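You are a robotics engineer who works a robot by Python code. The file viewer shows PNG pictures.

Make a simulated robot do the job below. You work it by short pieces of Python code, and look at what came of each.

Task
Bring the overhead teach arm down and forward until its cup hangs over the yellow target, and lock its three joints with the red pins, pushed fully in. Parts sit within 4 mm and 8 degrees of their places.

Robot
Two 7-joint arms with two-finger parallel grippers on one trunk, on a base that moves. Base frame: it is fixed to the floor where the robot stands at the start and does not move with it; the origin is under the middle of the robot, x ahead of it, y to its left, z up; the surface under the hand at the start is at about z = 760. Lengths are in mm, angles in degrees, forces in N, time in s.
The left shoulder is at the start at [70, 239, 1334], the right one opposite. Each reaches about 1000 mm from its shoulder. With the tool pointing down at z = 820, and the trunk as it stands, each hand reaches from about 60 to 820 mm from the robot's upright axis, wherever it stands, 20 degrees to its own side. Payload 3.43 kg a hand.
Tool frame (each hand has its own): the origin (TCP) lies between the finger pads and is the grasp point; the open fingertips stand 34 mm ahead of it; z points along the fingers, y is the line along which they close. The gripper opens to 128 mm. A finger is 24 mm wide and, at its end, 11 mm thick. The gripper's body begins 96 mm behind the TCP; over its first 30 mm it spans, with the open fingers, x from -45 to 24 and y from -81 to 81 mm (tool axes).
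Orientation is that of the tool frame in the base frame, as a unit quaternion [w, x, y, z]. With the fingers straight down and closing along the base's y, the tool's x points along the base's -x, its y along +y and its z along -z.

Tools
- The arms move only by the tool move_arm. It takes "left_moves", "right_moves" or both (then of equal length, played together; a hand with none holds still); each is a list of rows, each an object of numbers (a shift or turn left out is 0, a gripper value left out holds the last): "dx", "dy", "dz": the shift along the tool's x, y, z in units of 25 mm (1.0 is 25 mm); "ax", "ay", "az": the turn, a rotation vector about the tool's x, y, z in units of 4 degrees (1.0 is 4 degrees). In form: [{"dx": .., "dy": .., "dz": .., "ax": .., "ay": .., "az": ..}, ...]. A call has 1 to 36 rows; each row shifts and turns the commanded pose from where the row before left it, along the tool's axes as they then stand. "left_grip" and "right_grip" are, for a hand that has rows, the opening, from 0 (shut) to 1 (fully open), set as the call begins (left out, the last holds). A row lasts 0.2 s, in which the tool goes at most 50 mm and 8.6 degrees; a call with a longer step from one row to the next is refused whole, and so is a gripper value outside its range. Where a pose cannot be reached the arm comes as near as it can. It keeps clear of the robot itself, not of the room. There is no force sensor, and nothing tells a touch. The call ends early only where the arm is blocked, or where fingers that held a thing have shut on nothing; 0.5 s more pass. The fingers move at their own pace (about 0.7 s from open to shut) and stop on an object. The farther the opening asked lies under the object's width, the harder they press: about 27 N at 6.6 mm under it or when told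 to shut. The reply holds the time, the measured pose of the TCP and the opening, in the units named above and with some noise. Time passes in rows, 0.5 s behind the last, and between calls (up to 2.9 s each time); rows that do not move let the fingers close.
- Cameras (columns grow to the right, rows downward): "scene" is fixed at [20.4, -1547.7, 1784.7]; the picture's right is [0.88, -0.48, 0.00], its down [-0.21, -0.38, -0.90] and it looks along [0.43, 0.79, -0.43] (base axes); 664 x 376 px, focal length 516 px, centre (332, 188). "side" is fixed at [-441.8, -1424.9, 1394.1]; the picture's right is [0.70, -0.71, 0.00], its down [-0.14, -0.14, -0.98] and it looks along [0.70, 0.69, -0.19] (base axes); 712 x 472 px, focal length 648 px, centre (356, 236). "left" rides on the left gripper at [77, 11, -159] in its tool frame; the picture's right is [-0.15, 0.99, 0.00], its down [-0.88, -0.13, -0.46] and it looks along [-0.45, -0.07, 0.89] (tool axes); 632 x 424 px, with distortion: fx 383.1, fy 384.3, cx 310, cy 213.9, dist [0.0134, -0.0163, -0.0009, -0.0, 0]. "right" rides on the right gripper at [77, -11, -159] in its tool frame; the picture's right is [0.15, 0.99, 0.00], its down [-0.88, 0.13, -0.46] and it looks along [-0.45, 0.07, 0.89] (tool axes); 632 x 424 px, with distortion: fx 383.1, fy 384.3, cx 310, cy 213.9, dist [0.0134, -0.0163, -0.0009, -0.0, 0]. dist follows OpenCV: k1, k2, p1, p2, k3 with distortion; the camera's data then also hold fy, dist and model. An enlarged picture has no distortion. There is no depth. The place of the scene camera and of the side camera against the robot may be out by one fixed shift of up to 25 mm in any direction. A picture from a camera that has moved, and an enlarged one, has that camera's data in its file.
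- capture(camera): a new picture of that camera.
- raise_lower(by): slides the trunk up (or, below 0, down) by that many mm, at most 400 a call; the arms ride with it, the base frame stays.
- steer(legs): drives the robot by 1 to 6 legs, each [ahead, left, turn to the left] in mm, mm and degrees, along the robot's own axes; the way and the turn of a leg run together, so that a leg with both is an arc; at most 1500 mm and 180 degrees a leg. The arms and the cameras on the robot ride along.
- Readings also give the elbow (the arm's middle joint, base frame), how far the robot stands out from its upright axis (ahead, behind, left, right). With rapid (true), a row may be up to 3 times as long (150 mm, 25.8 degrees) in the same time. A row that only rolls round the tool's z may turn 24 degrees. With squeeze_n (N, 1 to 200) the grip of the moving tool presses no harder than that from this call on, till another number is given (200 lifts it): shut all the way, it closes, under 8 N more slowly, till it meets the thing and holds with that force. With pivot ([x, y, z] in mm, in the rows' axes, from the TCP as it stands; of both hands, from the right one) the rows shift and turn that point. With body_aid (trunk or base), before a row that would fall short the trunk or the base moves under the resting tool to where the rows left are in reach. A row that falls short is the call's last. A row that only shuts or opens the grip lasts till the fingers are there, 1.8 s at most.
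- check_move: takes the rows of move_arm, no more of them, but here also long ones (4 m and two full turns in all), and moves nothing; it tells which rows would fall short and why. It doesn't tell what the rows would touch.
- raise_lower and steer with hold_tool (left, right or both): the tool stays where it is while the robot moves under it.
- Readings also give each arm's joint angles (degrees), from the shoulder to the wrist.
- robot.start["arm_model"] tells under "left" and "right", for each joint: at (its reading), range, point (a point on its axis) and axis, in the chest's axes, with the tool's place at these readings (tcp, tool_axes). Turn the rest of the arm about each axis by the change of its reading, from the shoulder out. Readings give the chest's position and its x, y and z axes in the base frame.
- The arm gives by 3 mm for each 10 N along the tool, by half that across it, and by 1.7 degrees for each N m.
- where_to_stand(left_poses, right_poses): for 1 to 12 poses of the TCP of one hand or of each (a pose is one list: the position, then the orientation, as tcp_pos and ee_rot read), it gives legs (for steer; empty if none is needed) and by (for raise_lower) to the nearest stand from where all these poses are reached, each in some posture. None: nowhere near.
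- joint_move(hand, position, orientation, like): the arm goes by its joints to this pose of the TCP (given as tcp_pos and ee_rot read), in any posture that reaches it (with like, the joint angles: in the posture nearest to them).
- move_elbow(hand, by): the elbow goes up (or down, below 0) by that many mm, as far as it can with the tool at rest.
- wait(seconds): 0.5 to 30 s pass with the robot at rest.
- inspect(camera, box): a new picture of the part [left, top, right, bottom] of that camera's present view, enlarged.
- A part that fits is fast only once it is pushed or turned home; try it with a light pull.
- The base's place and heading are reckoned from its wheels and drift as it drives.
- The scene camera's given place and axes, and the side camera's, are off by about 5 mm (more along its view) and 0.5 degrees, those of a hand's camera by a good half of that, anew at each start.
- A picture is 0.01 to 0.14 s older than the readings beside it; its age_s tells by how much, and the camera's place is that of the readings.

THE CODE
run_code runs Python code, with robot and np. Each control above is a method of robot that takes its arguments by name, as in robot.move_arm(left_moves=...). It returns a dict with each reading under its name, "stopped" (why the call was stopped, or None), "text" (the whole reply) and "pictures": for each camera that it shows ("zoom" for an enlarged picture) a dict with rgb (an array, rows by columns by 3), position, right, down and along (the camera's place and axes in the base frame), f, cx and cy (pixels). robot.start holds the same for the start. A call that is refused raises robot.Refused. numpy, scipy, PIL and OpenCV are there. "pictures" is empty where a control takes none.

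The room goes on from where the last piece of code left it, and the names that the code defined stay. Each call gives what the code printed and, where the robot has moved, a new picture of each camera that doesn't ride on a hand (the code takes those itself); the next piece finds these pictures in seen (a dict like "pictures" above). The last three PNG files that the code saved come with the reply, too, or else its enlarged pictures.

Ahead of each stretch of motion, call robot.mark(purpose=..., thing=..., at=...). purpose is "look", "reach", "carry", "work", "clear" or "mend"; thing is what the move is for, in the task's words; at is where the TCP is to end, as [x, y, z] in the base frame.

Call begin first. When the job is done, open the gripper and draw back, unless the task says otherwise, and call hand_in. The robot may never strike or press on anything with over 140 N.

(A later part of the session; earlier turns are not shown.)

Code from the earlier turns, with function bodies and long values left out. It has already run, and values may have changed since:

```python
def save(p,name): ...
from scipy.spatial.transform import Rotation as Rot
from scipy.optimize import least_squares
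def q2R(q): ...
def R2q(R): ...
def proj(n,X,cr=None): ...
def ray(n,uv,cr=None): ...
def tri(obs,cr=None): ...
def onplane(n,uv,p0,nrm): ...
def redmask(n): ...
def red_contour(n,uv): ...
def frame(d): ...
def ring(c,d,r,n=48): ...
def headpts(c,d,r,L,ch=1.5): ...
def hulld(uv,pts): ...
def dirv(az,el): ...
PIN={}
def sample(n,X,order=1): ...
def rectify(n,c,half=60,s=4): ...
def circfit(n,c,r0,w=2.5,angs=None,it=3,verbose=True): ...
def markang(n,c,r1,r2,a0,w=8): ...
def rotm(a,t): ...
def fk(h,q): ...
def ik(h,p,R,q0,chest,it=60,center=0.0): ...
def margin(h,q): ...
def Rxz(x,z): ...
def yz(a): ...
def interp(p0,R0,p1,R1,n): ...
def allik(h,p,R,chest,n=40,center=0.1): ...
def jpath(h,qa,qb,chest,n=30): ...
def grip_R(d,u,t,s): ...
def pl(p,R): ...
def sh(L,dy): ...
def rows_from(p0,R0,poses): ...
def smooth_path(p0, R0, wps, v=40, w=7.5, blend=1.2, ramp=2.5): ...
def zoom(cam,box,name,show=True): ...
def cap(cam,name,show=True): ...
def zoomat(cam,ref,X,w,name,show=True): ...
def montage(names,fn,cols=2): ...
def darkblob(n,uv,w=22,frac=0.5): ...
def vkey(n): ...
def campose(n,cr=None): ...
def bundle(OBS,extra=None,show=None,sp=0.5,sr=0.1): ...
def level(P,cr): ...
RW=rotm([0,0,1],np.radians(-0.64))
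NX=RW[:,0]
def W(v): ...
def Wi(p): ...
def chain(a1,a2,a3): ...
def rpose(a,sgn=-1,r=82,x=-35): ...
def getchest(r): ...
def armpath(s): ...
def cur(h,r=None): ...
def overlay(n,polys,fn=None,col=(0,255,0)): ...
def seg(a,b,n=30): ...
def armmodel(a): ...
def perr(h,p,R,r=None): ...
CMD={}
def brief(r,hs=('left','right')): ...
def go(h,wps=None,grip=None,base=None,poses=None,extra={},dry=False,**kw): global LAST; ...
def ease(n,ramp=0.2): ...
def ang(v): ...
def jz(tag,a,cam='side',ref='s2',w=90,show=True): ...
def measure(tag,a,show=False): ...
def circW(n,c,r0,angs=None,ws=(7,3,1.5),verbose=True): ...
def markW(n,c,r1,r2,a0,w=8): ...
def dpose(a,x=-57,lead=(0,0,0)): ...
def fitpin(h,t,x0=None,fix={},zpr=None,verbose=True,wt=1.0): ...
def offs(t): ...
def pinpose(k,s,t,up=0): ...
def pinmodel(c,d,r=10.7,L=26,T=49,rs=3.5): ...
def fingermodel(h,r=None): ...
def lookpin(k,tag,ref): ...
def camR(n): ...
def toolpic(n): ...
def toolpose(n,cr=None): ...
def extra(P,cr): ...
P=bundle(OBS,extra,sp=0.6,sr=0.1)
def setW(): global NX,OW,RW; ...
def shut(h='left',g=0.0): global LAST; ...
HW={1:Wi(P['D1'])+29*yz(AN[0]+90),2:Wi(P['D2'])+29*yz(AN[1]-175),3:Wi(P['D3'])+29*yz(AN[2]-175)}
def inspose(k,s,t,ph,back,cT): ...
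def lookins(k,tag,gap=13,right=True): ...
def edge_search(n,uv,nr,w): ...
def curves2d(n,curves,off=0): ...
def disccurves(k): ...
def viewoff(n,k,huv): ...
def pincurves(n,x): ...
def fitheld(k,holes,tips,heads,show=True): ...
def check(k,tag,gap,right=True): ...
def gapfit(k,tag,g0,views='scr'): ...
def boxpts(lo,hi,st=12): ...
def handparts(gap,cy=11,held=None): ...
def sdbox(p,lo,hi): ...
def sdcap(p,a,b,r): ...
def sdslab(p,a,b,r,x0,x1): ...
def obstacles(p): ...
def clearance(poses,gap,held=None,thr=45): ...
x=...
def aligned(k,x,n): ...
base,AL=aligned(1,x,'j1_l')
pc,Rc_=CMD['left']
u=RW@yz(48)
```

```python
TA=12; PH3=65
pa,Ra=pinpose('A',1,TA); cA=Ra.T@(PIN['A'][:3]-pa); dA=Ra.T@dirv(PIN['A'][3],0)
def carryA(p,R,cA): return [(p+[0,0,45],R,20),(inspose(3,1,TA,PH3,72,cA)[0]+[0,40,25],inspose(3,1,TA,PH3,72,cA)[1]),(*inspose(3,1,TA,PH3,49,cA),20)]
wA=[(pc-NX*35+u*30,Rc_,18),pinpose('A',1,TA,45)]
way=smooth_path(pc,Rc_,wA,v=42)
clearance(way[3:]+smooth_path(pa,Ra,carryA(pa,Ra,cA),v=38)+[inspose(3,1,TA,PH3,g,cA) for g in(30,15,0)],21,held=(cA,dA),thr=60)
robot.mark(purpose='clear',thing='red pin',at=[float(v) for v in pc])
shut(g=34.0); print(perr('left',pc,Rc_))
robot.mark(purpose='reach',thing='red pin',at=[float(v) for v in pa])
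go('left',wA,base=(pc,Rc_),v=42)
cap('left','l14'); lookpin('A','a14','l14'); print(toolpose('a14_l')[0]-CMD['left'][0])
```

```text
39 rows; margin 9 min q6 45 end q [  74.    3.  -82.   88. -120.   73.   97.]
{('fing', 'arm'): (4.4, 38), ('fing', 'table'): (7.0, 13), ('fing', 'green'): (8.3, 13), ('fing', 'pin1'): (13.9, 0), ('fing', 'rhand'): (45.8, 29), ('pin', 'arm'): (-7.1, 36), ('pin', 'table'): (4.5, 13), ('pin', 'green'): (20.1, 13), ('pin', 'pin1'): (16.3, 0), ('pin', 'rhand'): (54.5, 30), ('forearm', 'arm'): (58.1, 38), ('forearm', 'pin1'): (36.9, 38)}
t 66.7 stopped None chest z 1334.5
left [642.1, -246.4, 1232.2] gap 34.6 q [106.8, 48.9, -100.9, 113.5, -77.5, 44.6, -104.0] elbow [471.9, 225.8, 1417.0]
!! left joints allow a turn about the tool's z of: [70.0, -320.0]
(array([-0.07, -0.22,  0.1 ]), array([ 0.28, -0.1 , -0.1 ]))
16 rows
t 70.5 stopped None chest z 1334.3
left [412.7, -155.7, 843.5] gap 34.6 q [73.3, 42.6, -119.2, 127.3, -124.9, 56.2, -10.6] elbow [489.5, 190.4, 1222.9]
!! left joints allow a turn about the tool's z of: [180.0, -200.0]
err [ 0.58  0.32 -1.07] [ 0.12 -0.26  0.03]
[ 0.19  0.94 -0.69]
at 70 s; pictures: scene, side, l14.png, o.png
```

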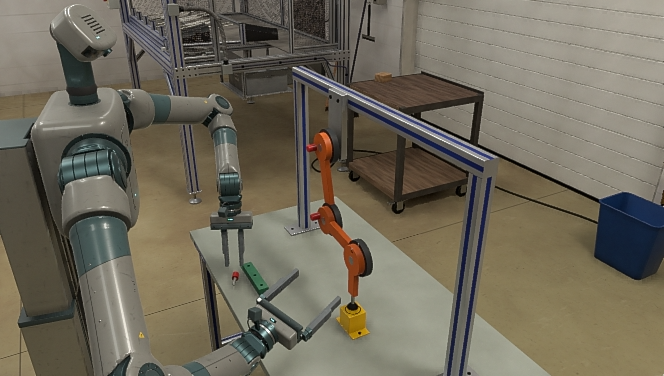

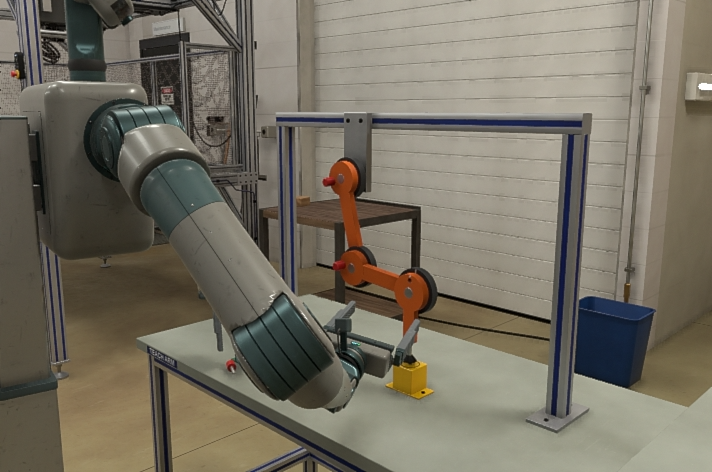

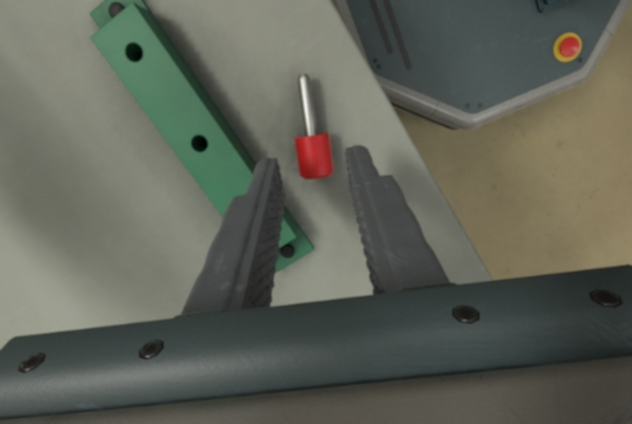

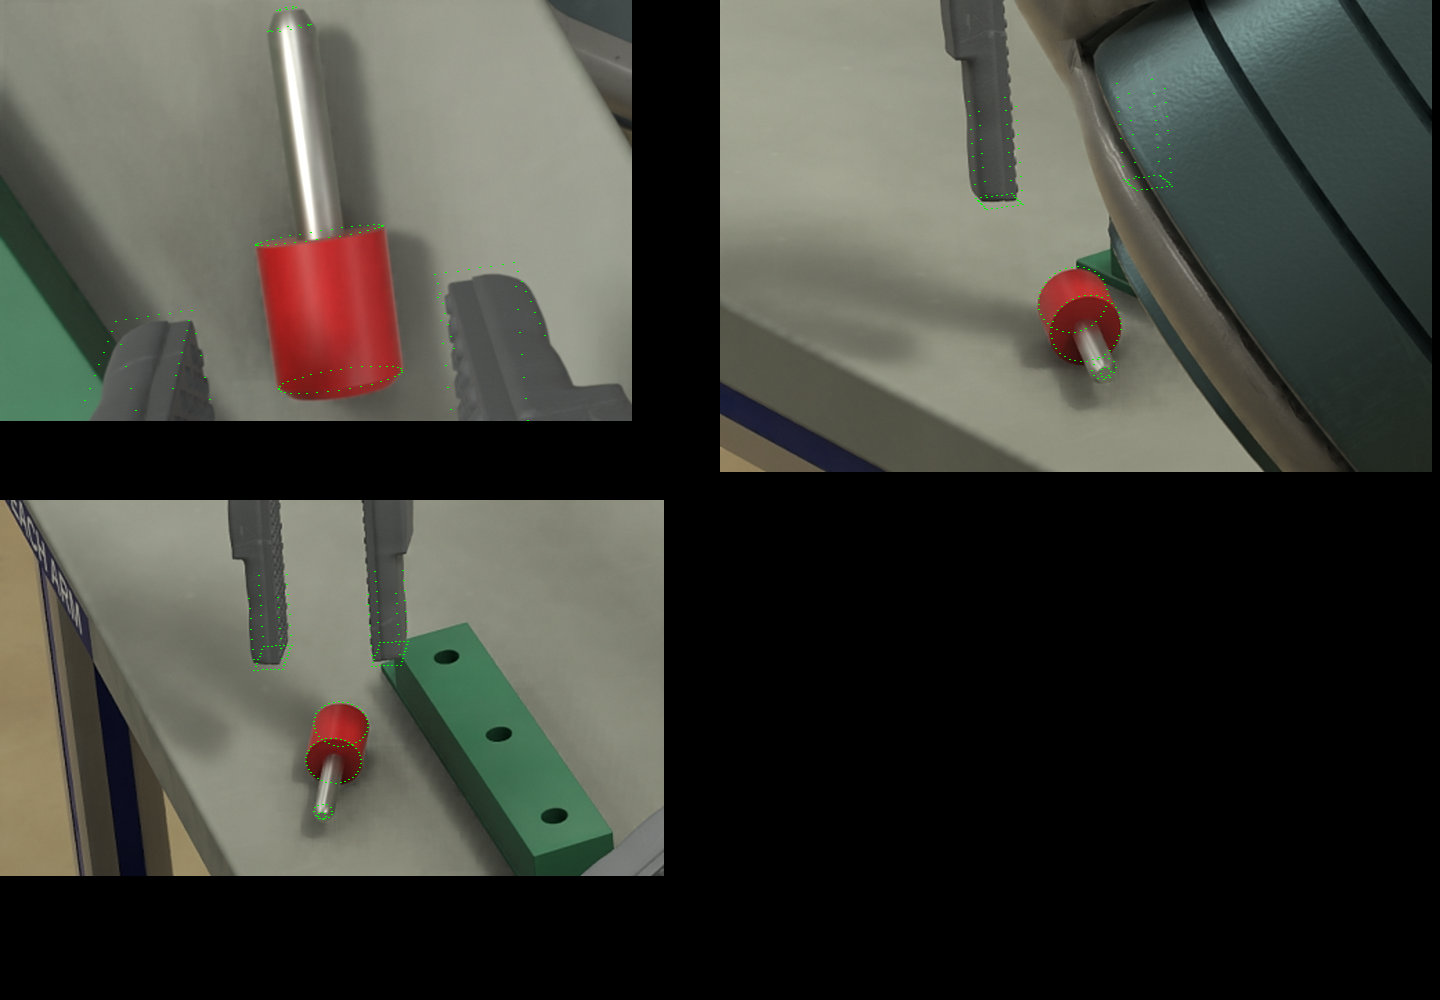

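```python
dA_w=dirv(PIN['A'][3],0); PIN['A'][:3]-=0.6*dA_w; PIN['A'][2]=772.0
away=np.array([-0.9,0.43,0])*2.3
pc,Rc_=CMD['left']; base=(pc+[0.1,-0.2,-0.6],Rc_)
pa,Ra=pinpose('A',1,TA)
clearance([(pa+away,Ra)],34.6)
go('left',[(pa+away+[0,0,28],Ra,12),(pa+away,Ra,10)],base=base)
cap('left','l15',0); lookpin('A','a15','l15'); print(toolpose('a15_l')[0]-CMD['left'][0])
pT,RT=toolpose('a15_l'); cT=RT.T@(PIN['A'][:3]-pT); print('head in tool',cT)
```

```text
1 rows; margin 23 min q6 52 end q [  69.   41. -120.  121. -127.   52.  -12.]
{('fing', 'table'): (2.5, 0), ('fing', 'green'): (3.5, 0)}
7 rows
t 72.4 stopped None chest z 1335.0
left [410.2, -154.6, 800.3] gap 34.6 q [68.7, 41.0, -120.3, 122.0, -128.7, 53.0, -11.3] elbow [482.6, 181.4, 1198.7]
!! left joints allow a turn about the tool's z of: [180.0, -250.0]
err [-0.11 -0.11  1.05] [ 0.12 -0.26  0.03]
[-0.38 -0.47  0.79]
head in tool [ 3.85 -2.34 29.43]
at 72 s; pictures: scene, side, o.png
```

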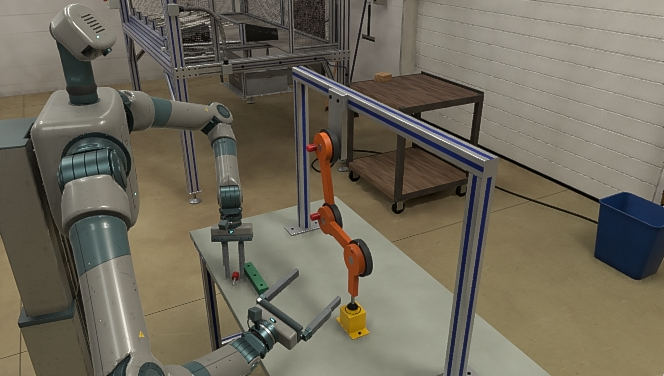

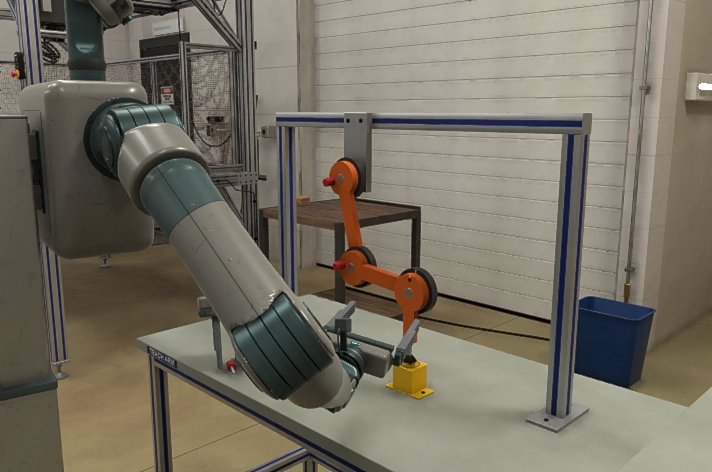

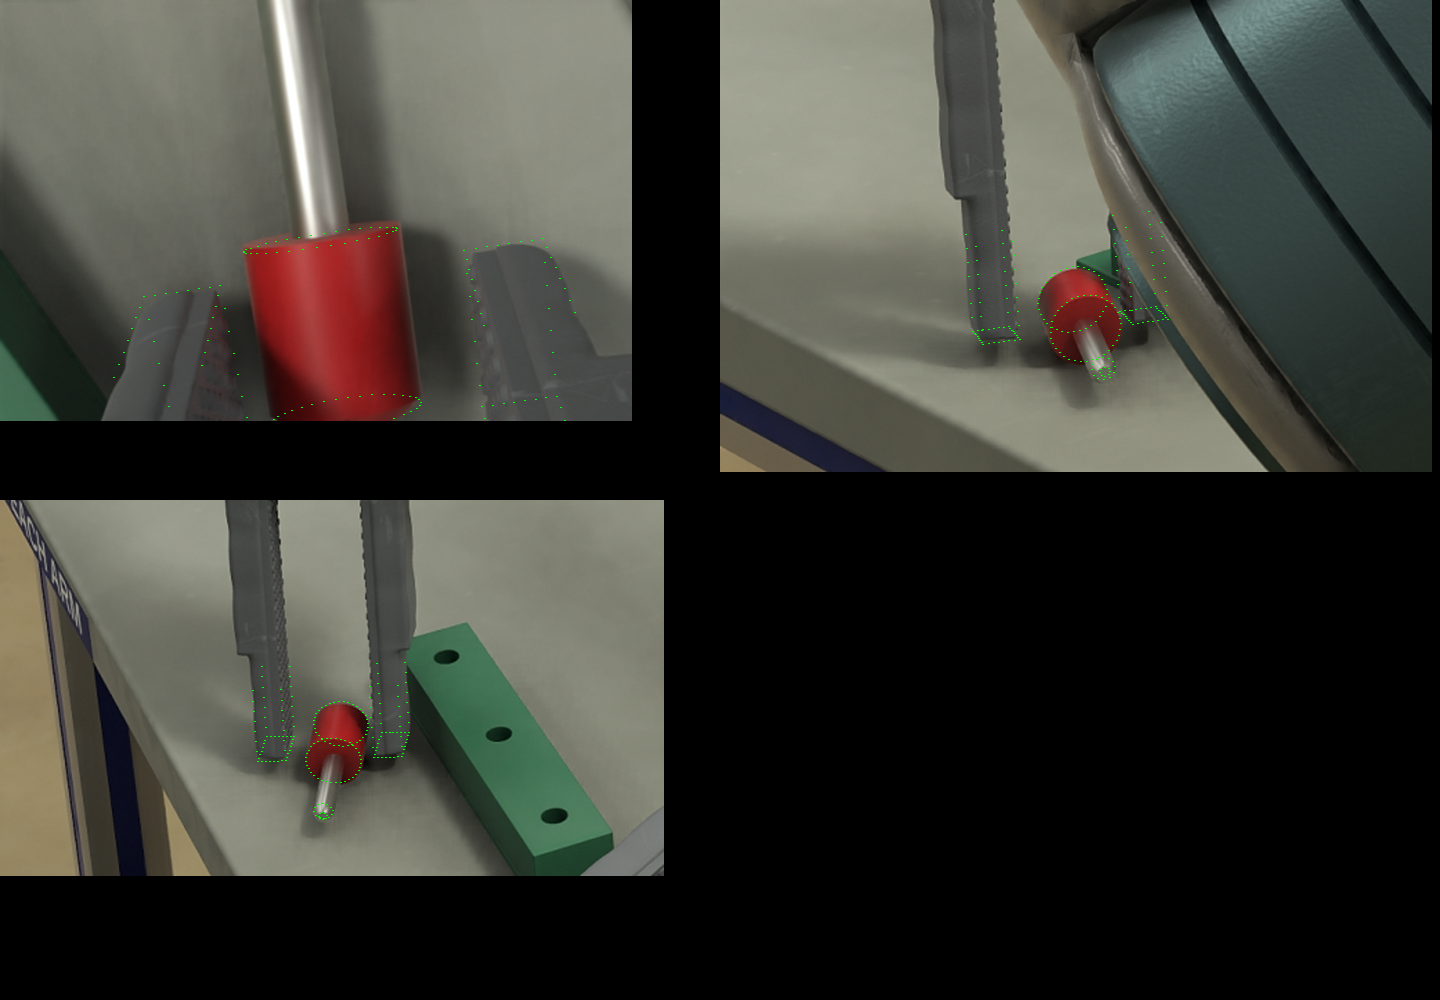

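```python
r=shut(); assert 18<r['left_finger_gap']<24
cT=np.array([4.4,0,29.0]); pc,Rc_=CMD['left']; pc=pc+[-0.25,-0.3,0.9]; Rc_=Rot.from_rotvec(np.radians([0.1,-0.2,0.02])).as_matrix()@Rc_
w=carryA(pc,Rc_,cT); clearance(smooth_path(pc,Rc_,w,v=36),21,held=(cT,dA),thr=50)
robot.mark(purpose='carry',thing='red pin',at=[float(v) for v in inspose(3,1,TA,PH3,0,cT)[0]])
go('left',w,base=(pc,Rc_),v=36)
lookins(3,'k1')
```

```text
t 72.9 stopped None chest z 1335.0
left [410.1, -154.8, 800.5] gap 20.9 q [68.7, 41.0, -120.3, 122.0, -128.6, 53.1, -11.3] elbow [484.4, 182.9, 1194.6]
!! left joints allow a turn about the tool's z of: [180.0, -250.0]
23 rows; margin 17 min q6 53 end q [  73.    3.  -82.   95. -123.   76.  104.]
{('fing', 'table'): (7.5, 0), ('fing', 'green'): (10.3, 0), ('fing', 'rhand'): (46.1, 16), ('pin', 'arm'): (11.9, 22), ('pin', 'table'): (4.8, 0), ('pin', 'green'): (22.1, 0)}
23 rows
t 77.9 stopped None chest z 1335.5
left [548.0, -537.5, 1043.5] gap 20.9 q [72.9, 3.1, -81.8, 96.5, -123.2, 76.8, 104.4] elbow [534.1, -99.8, 1213.7]
!! left joints allow a turn about the tool's z of: [300.0, -100.0]
err [ 0.05  0.31 -0.12] [-0.04  0.14  0.02]
at 78 s; pictures: scene, side, o.png
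```

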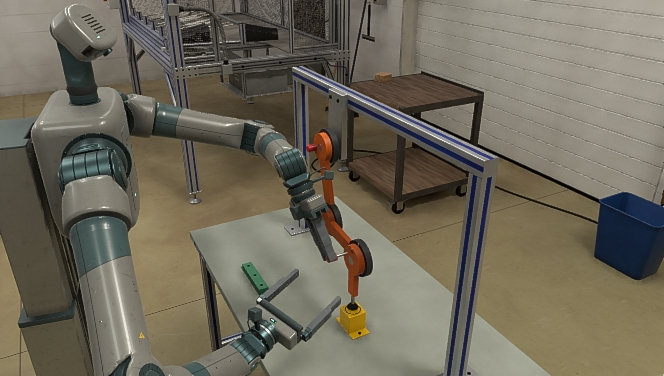

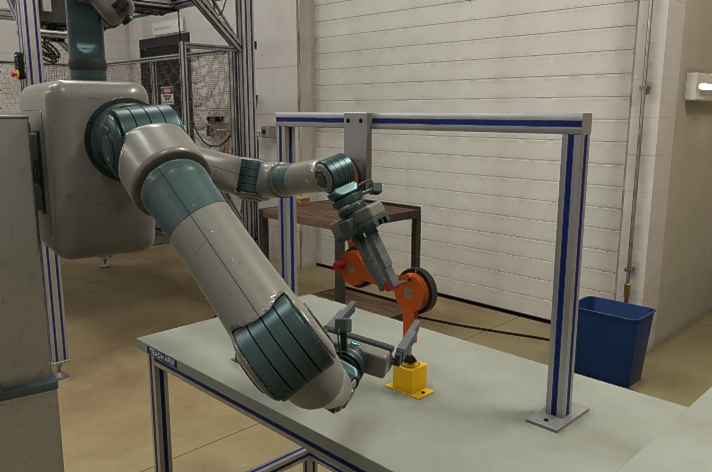

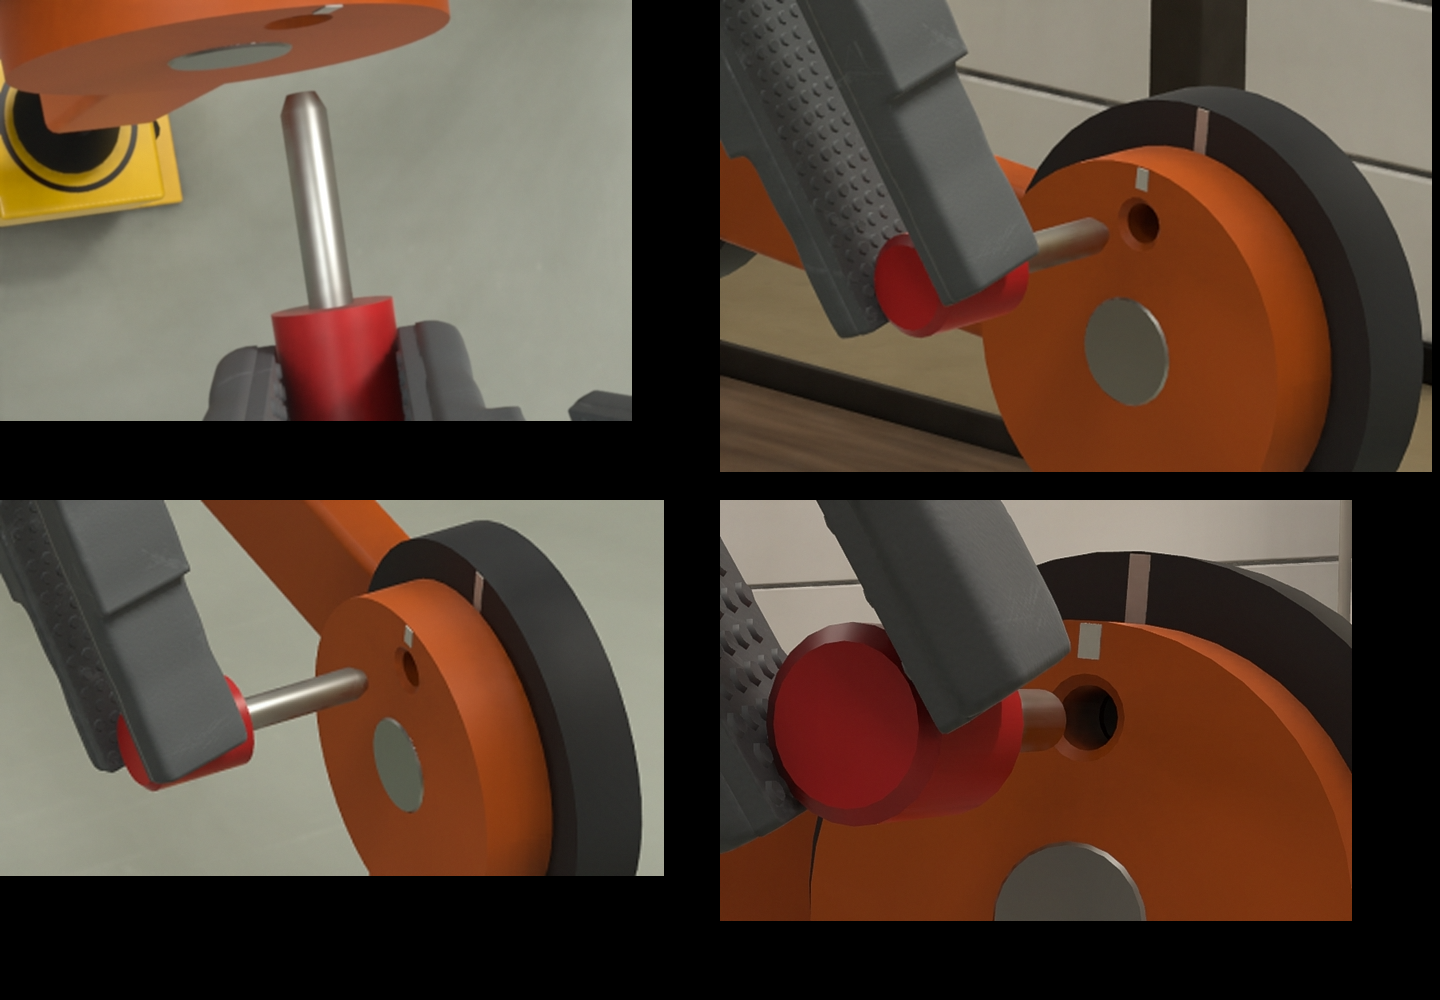

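```python
_pc=pincurves
def pincurves(n,x):
    L=_pc(n,x); c=W(x[:3]); v=c-campose(n)[0]; v/=np.linalg.norm(v)
    if v@NX>0.9: L[0]=L[2]; L[1]=L[3]
    return L
x,OF=fitheld(3,{'k1_l':(299,22),'k1_s':(419,223),'k1_c':(407,165),'k1_r':(365,217)},{'k1_l':(301,93),'k1_s':(386,232),'k1_c':(366,180)},{'k1_s':(184,288),'k1_r':(126,225)})
base,AL=aligned(3,x,'k1_l'); clearance([AL(g) for g in (40,20,0,-3)],21,thr=60)
```

```text
k1_l off [10.71 10.2 ] hole px [298.47  21.01]
k1_s off [-1.55  5.47] hole px [417.21 223.87]
k1_c off [-0.15  3.42] hole px [405.6  169.49]
k1_r off [-4.18 11.2 ] hole px [362.69 217.95]
tip-hole [-10.64   0.68  -0.16] back-hole [-72.9    1.34  -0.39] len 62.26355341535851
fit [ -98.25 -256.58 -201.07   -0.07    0.32    4.01   11.02] inl 303 358
head-hole [-59.85   1.4   -0.44] tip-hole [-9.85  1.33 -0.16]
head in tool [ 6.52 -1.47 30.07]
4 rows; margin 26 min q6 73 end q [  74.    3.  -81.   87. -120.   73.   96.]
{('fing', 'arm'): (3.6, 3), ('forearm', 'arm'): (57.5, 3), ('forearm', 'pin1'): (37.1, 3)}
at 78 s; pictures: o.png
```

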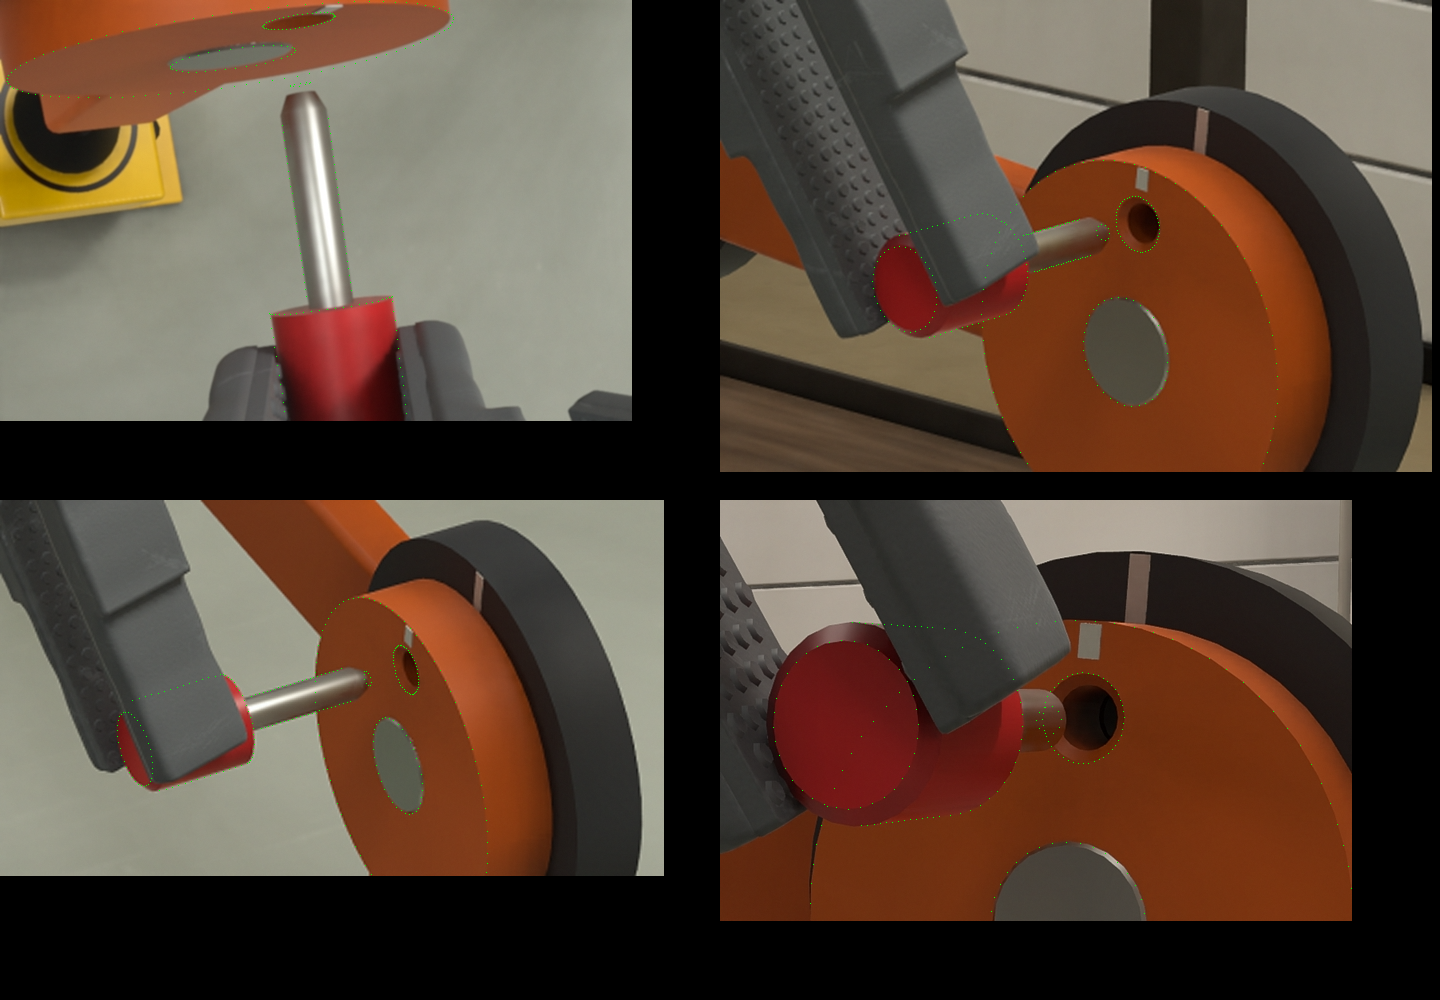

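```python
dy=np.array([0,-0.25,0])
robot.mark(purpose='work',thing='red pin',at=[float(v) for v in AL(0)[0]])
go('left',[(AL(39.5)[0]+dy,AL(0)[1],4),(AL(-3.5)[0]+dy,AL(0)[1],6)],base=base,ramp=2)
check(3,'k2',0); gapfit(3,'k2',0.5,views='sc')
zoomat('left','k2',W(HW[3]-[8,0,0]),110,'k2_close')
```

```text
12 rows
t 80.5 stopped None chest z 1336.1
left [594.7, -538.4, 1043.5] gap 20.9 q [73.6, 3.1, -80.4, 88.3, -120.1, 73.7, 96.4] elbow [534.7, -102.4, 1218.4]
!! left joints allow a turn about the tool's z of: [280.0, -110.0]
err [-3.62  1.18 -1.39] [ 0.11  0.03 -0.2 ]
tool(pic)-cmd [-2.69  1.35 -0.06]
gap {'s': (-0.77, 32), 'c': (-0.24, 25)}
at 80 s; pictures: scene, side, o.png, k2_close.png
```

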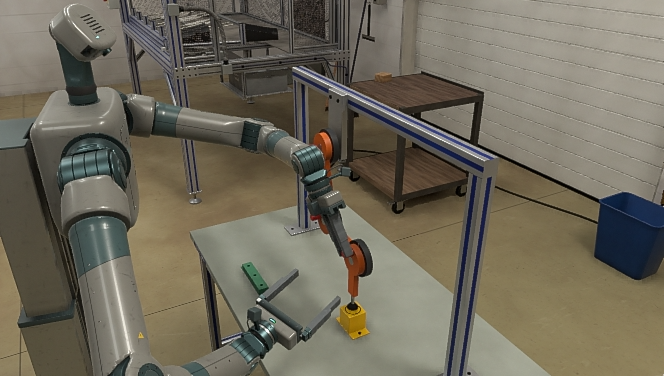

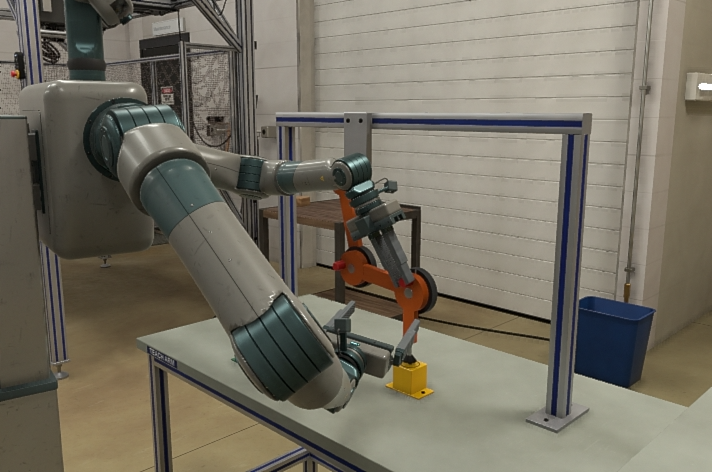

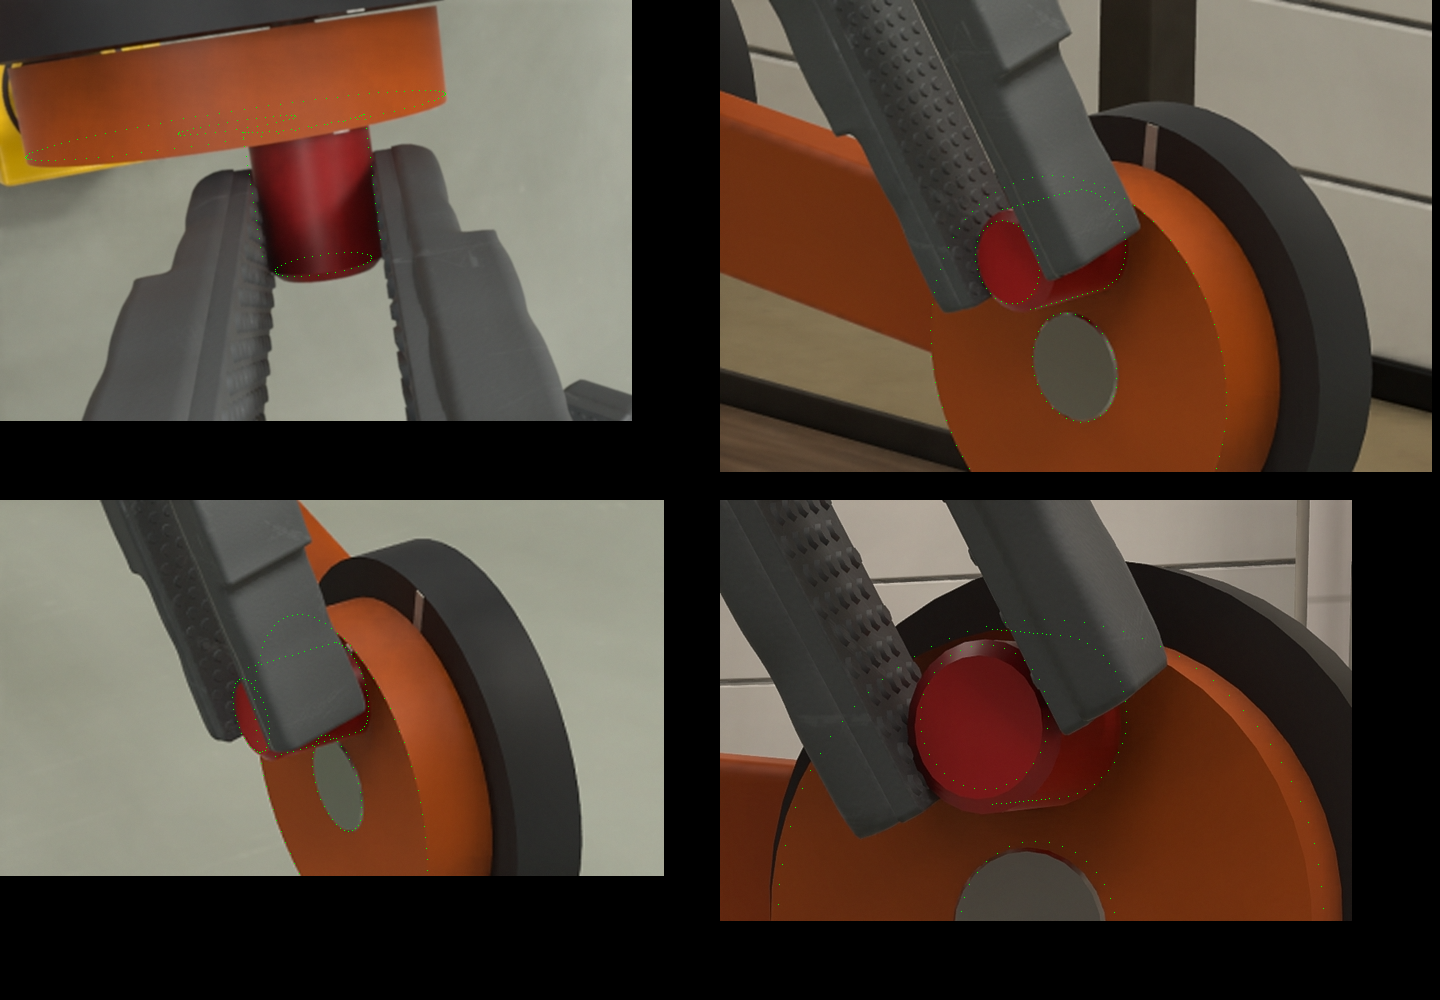

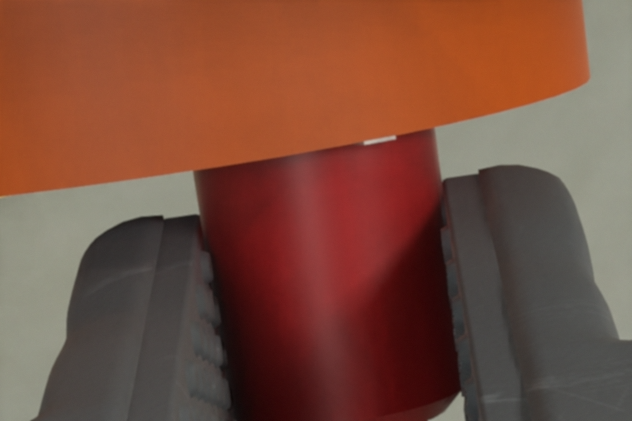

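```python
SEATED=[1,2,3]
pc,Rc_=CMD['left']; u=RW@yz(PH3); pend=np.array([470,-385,1130.])
w=[(pc-NX*30+u*35,Rc_,16),(pend,Rc_)]
clearance(smooth_path(pc,Rc_,w,v=35),60)
robot.mark(purpose='clear',thing='red pin',at=pend.tolist())
shut(g=50.0)
go('left',w,grip=128,base=(pc,Rc_),v=35)
a_now,cs=measure('fin',(-104.9,185.2,270.2),show=True)
for k in (1,2,3):
    c=W(HW[k]-[5,0,0]); zoomat('side','s2',c,70,f'f{k}_s',0); zoomat('scene','c2',c,60,f'f{k}_c',0)
    OF={'_s':np.array([-1,5.])*(k==3),'_c':np.array([0,3.])*(k==3)}; gapfit(k,f'f{k}',0.3,views='sc')
zoomat('right','r10',P['tc']+[0,0,10],130,'f_cup',0); montage(['f1_c','f2_c','f3_c','f_cup'],'o.png')
```

```text
11 rows; margin 15 min q6 73 end q [  77.   19.  -76.  129. -115.   89.  118.]
{('fing', 'arm'): (5.4, 0), ('fing', 'pin3'): (17.3, 0), ('forearm', 'pin1'): (38.3, 0)}
t 81.2 stopped None chest z 1334.8
left [600.3, -539.0, 1045.9] gap 49.7 q [73.7, 3.0, -80.3, 87.9, -120.0, 73.7, 96.0] elbow [535.7, -103.2, 1221.5]
!! left joints allow a turn about the tool's z of: [280.0, -110.0]
11 rows
t 84.0 stopped None chest z 1334.3
left [472.2, -385.9, 1128.5] gap 127.6 q [78.0, 19.0, -76.1, 129.3, -114.9, 88.3, 118.7] elbow [551.4, 15.2, 1256.1]
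!! left joints allow a turn about the tool's z of: [360.0, -70.0]
err [ 2.2 -0.9 -1.5] [ 0.21 -0.16 -0.03]
fin_1 circle [0.   0.07 0.09] 41.93 inl 86 / 120
fin_2 circle [ -19.    -55.39 -212.86] 42.08 inl 87 / 120
fin_3 circle [ -38.   -254.58 -231.26] 42.06 inl 95 / 120
angles [-104.6   185.28  270.39] joint errors [ 0.4  -0.13  0.11] L 220.05 200.04 cup [-253.49 -391.26]
gap {'s': (0.56, 22), 'c': (0.09, 19)}
gap {'s': (1.31, 25), 'c': (0.94, 31)}
gap {'s': (1.06, 22), 'c': (0.93, 26)}
at 84 s; pictures: scene, side, fin.png, o.png
```

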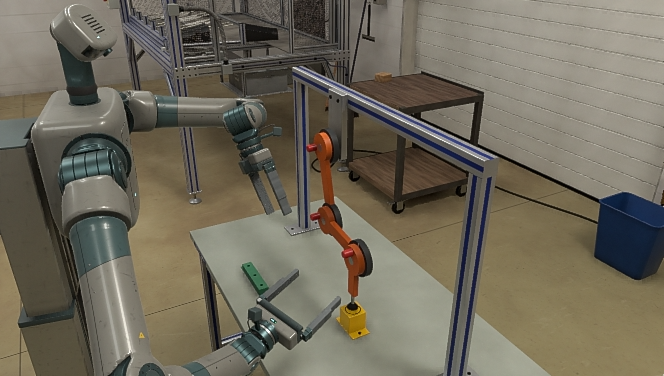

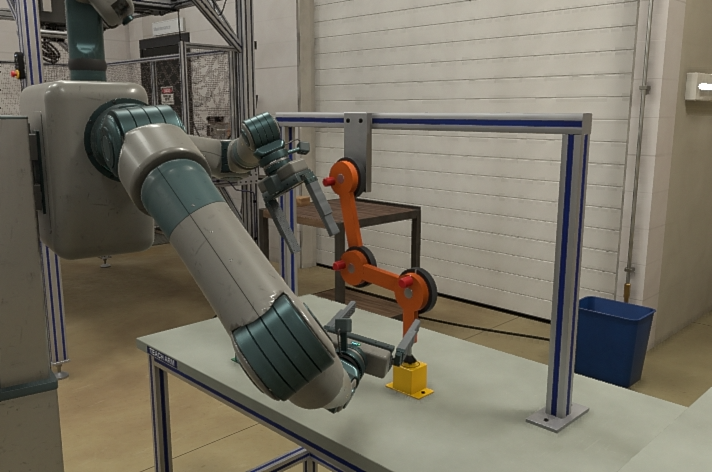

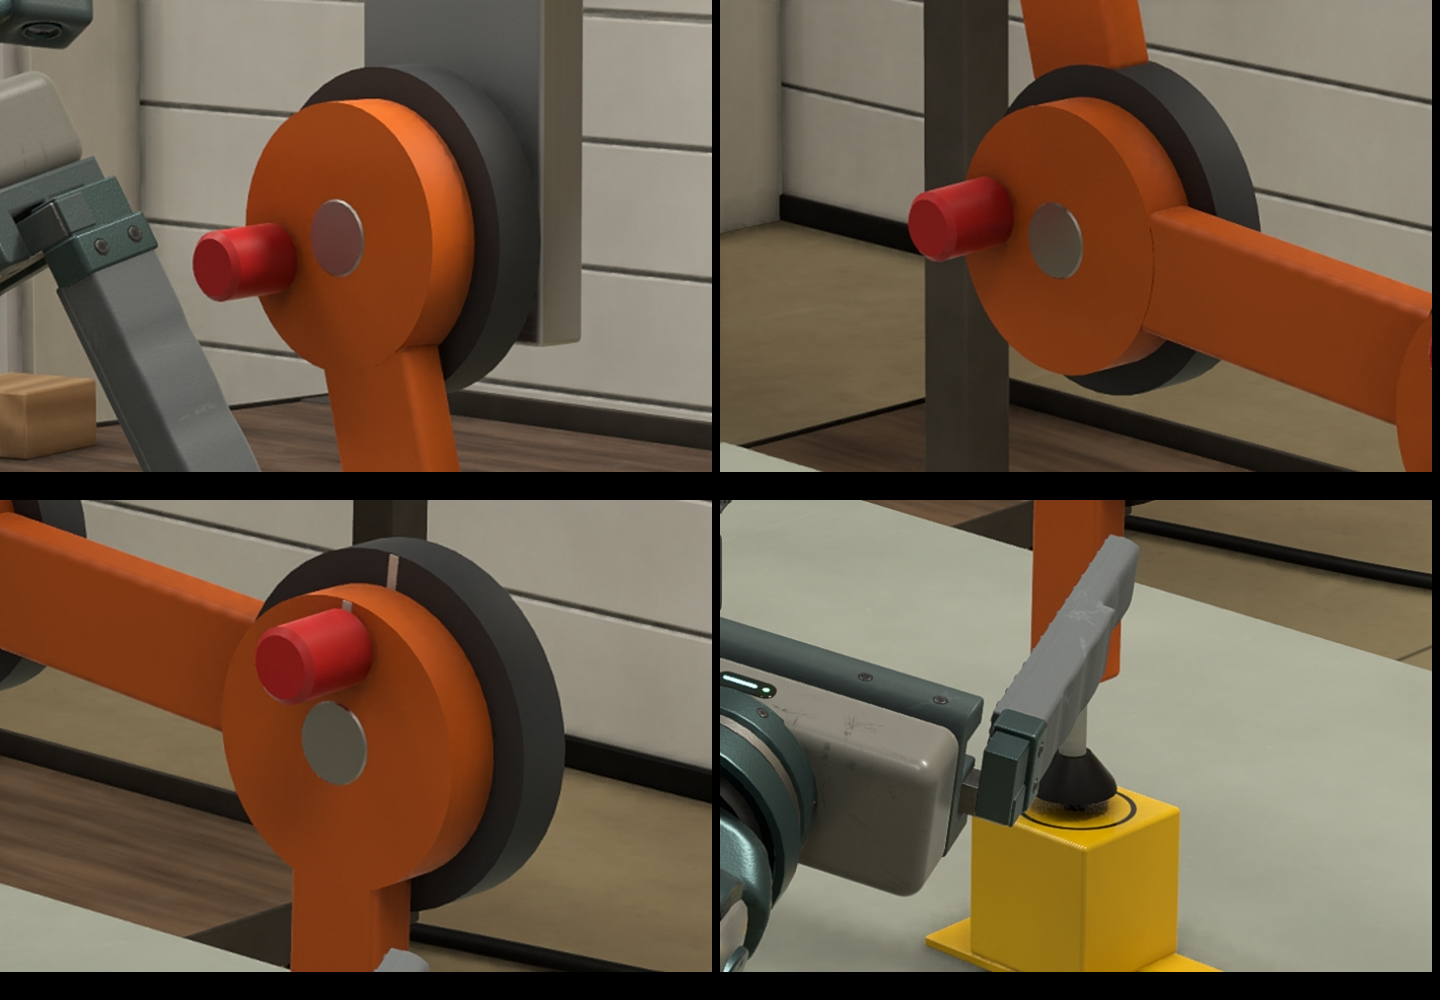

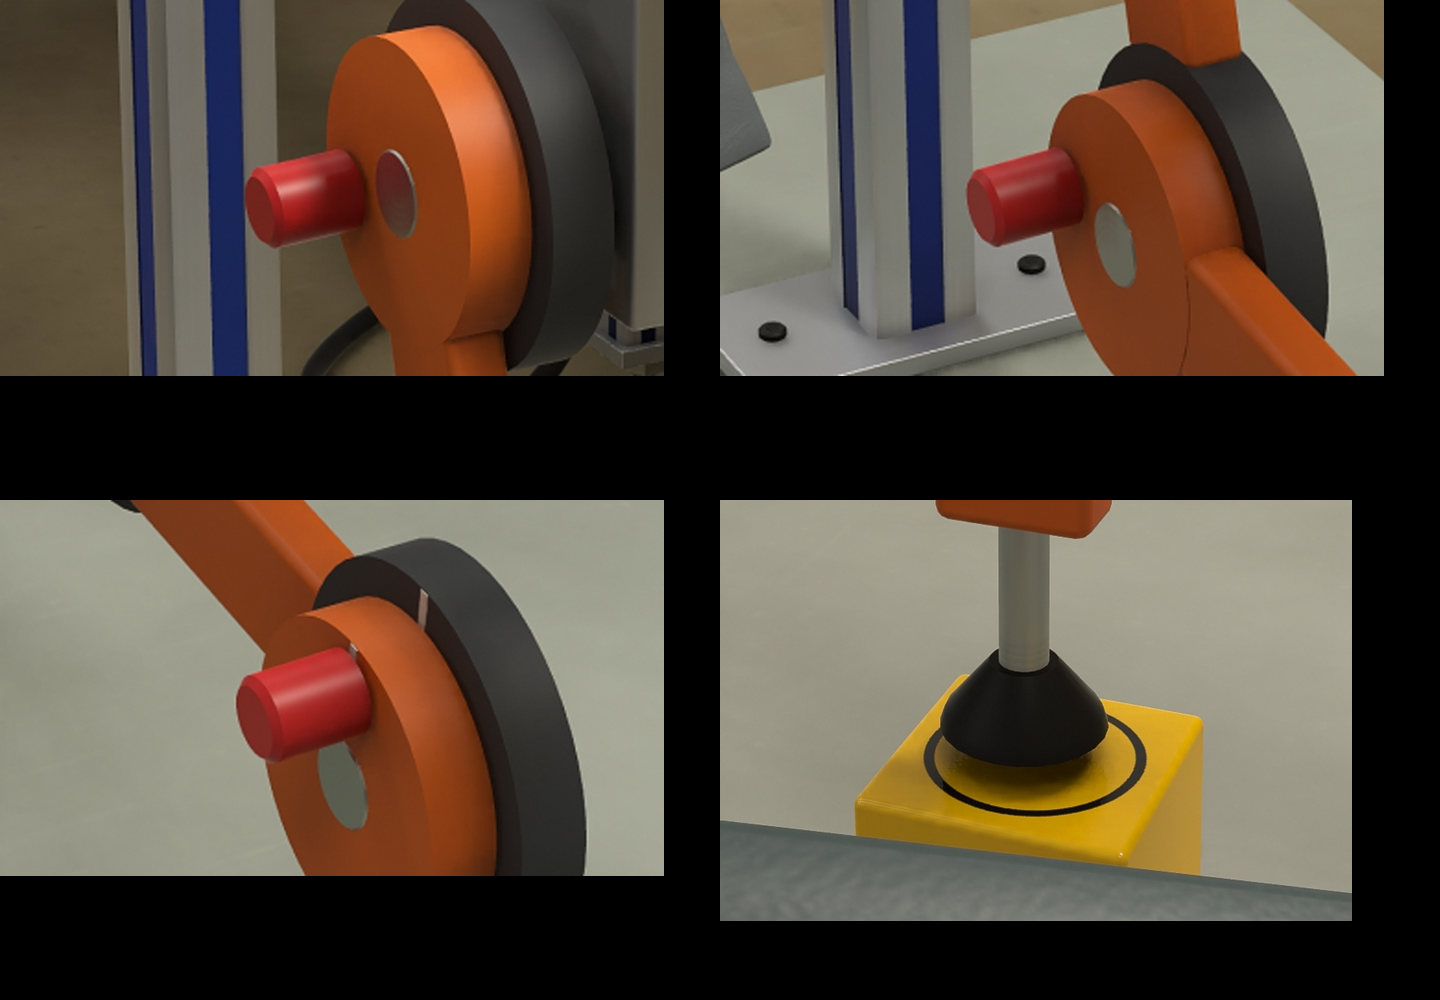

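```python
def bestoff(n,k):
    best=None
    for du in (-8,-4,0,4,8):
        for dv in (-6,0,6,12,18):
            off=viewoff(n,k,proj(n,W(HW[k]))+[du,dv]); U,N=curves2d(n,disccurves(k),off); E,ok=edge_search(n,U,N,2); sc=(ok&(abs(((U-E)*N).sum(1))<0.8)).sum()
            if best is None or sc>best[0]: best=(sc,off)
    return best[1]
def fitseated(k,pics,free=(0,1,2,3,4),x0=None):
    of={n:bestoff(n,k) for n in pics}; x=np.array([*(HW[k]-[13.5,0,0.4]),0,1.0,4,11]) if x0 is None else x0.copy(); free=list(free)
    def full(v): y=x.copy(); y[free]=v; return y
    for w in (7,4,3,2):
        EE={}
        for n in pics:
            U,N=curves2d(n,_pc(n,x)[2:],of[n]); E,ok=edge_search(n,U,N,w); EE[n]=(E,N,ok)
        s=least_squares(lambda v:np.concatenate([((curves2d(n,_pc(n,full(v))[2:],of[n])[0]-E)*N).sum(1)[ok] for n,(E,N,ok) in EE.items()]),x[free],loss='cauchy',f_scale=0.6); x=full(s.x)
    print(k,pics,'gap %.2f dy %.2f dz %.2f az %.1f el %.1f'%(HW[k][0]-13-x[0],x[1]-HW[k][1],x[2]-HW[k][2],x[3],x[4]),'inl',(abs(s.fun)<1).sum(),len(s.fun)); return x
for k in (2,3): zoomat('right','r10',W(HW[k]-[3,0,8*(k==3)]),125,f'f{k}_r',0)
cap('left','lf')
X1=fitseated(1,['f1_s','f1_c']); X2=fitseated(2,['f2_s','f2_c','f2_r']); X3=fitseated(3,['f3_s','f3_c','f3_r'])
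print('while pressed:'); fitseated(1,['j2_s','j2_c']); fitseated(2,['i7_s','i7_c','i7_r']); fitseated(3,['k2_s','k2_c','k2_r'])
print('pin 2 over time:'); fitseated(2,['c12_c'],(0,),X2); fitseated(2,['c13_c'],(0,),X2); fitseated(2,['f2_c'],(0,),X2)
montage(['f2_r','f3_r','i7_r','k2_r'],'o.png')
```

```text
1 ['f1_s', 'f1_c'] gap 1.14 dy 0.00 dz -1.18 az 0.1 el 2.2 inl 149 160
2 ['f2_s', 'f2_c', 'f2_r'] gap 0.54 dy 0.57 dz -0.98 az -0.9 el 2.2 inl 227 245
3 ['f3_s', 'f3_c', 'f3_r'] gap 0.58 dy -0.21 dz -1.08 az -0.5 el 2.0 inl 233 258
while pressed:
1 ['j2_s', 'j2_c'] gap 0.03 dy 0.31 dz 0.42 az -0.1 el -0.4 inl 99 113
2 ['i7_s', 'i7_c', 'i7_r'] gap -0.10 dy -0.18 dz -0.23 az 0.4 el 0.6 inl 173 185
3 ['k2_s', 'k2_c', 'k2_r'] gap -0.35 dy -0.29 dz -0.33 az -0.3 el 0.2 inl 161 186
pin 2 over time:
2 ['c12_c'] gap 0.53 dy 0.57 dz -0.98 az -0.9 el 2.2 inl 62 63
2 ['c13_c'] gap 0.53 dy 0.57 dz -0.98 az -0.9 el 2.2 inl 58 61
2 ['f2_c'] gap 0.58 dy 0.57 dz -0.98 az -0.9 el 2.2 inl 82 87
at 84 s; pictures: lf.png, o.png
```

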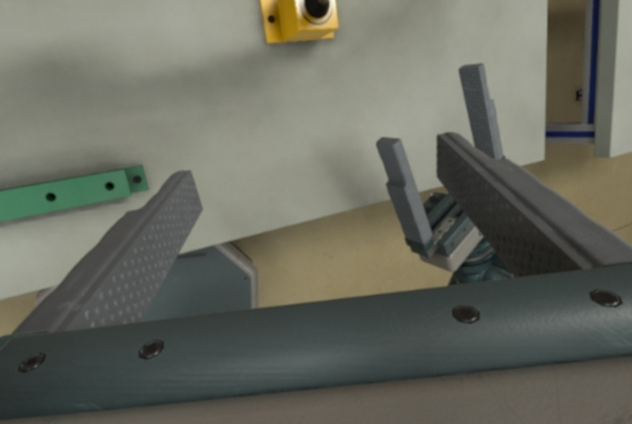

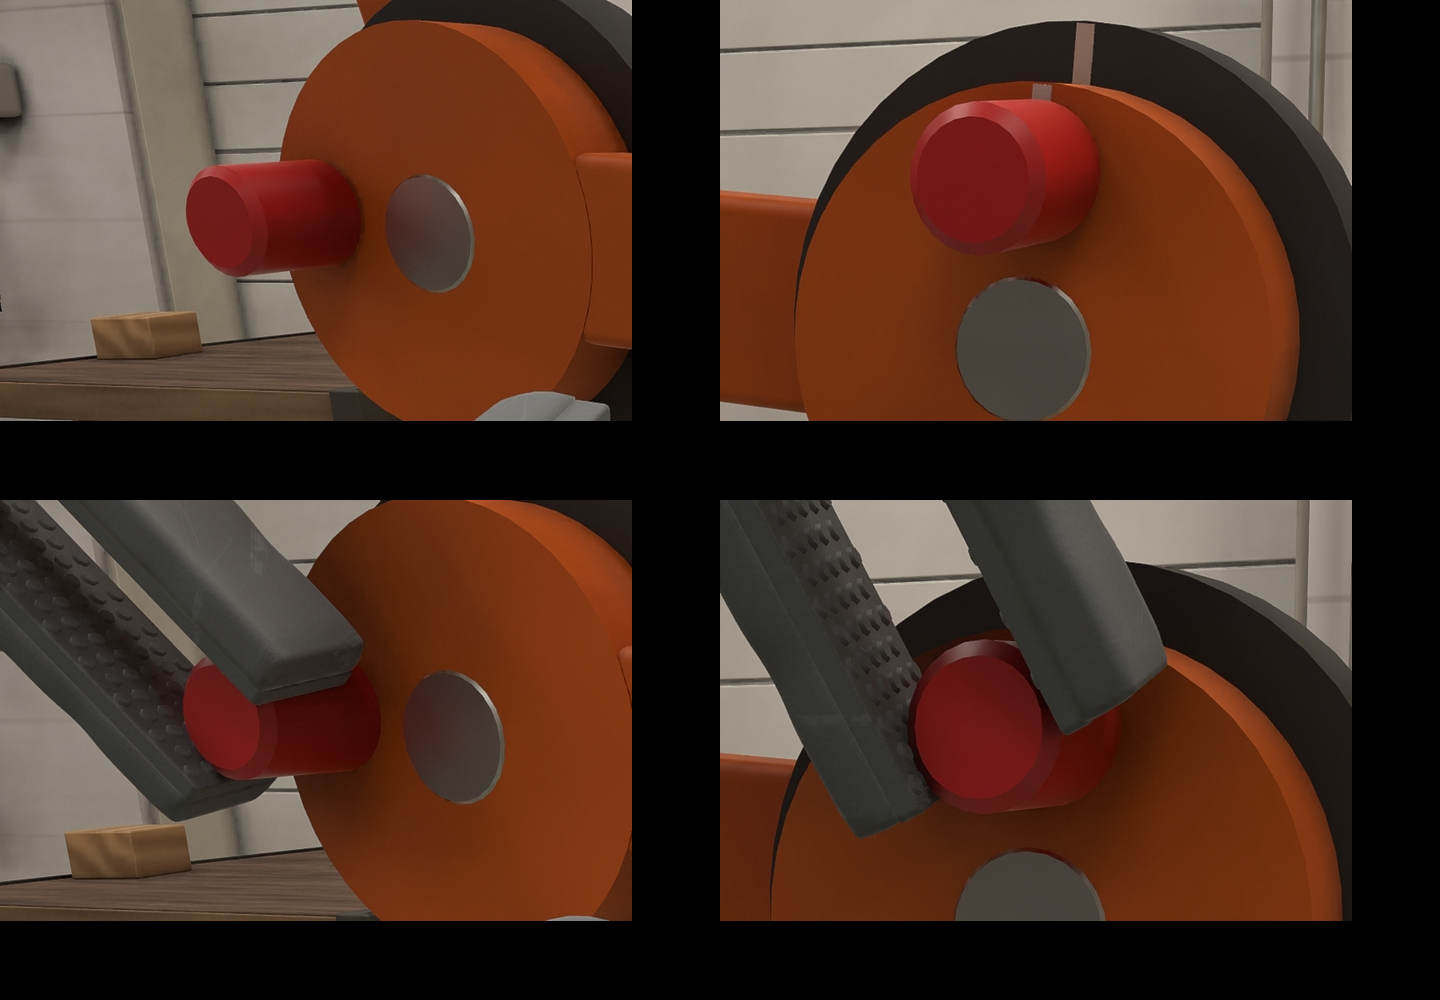

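Request:
hand_in()

```text
Handed in.
```

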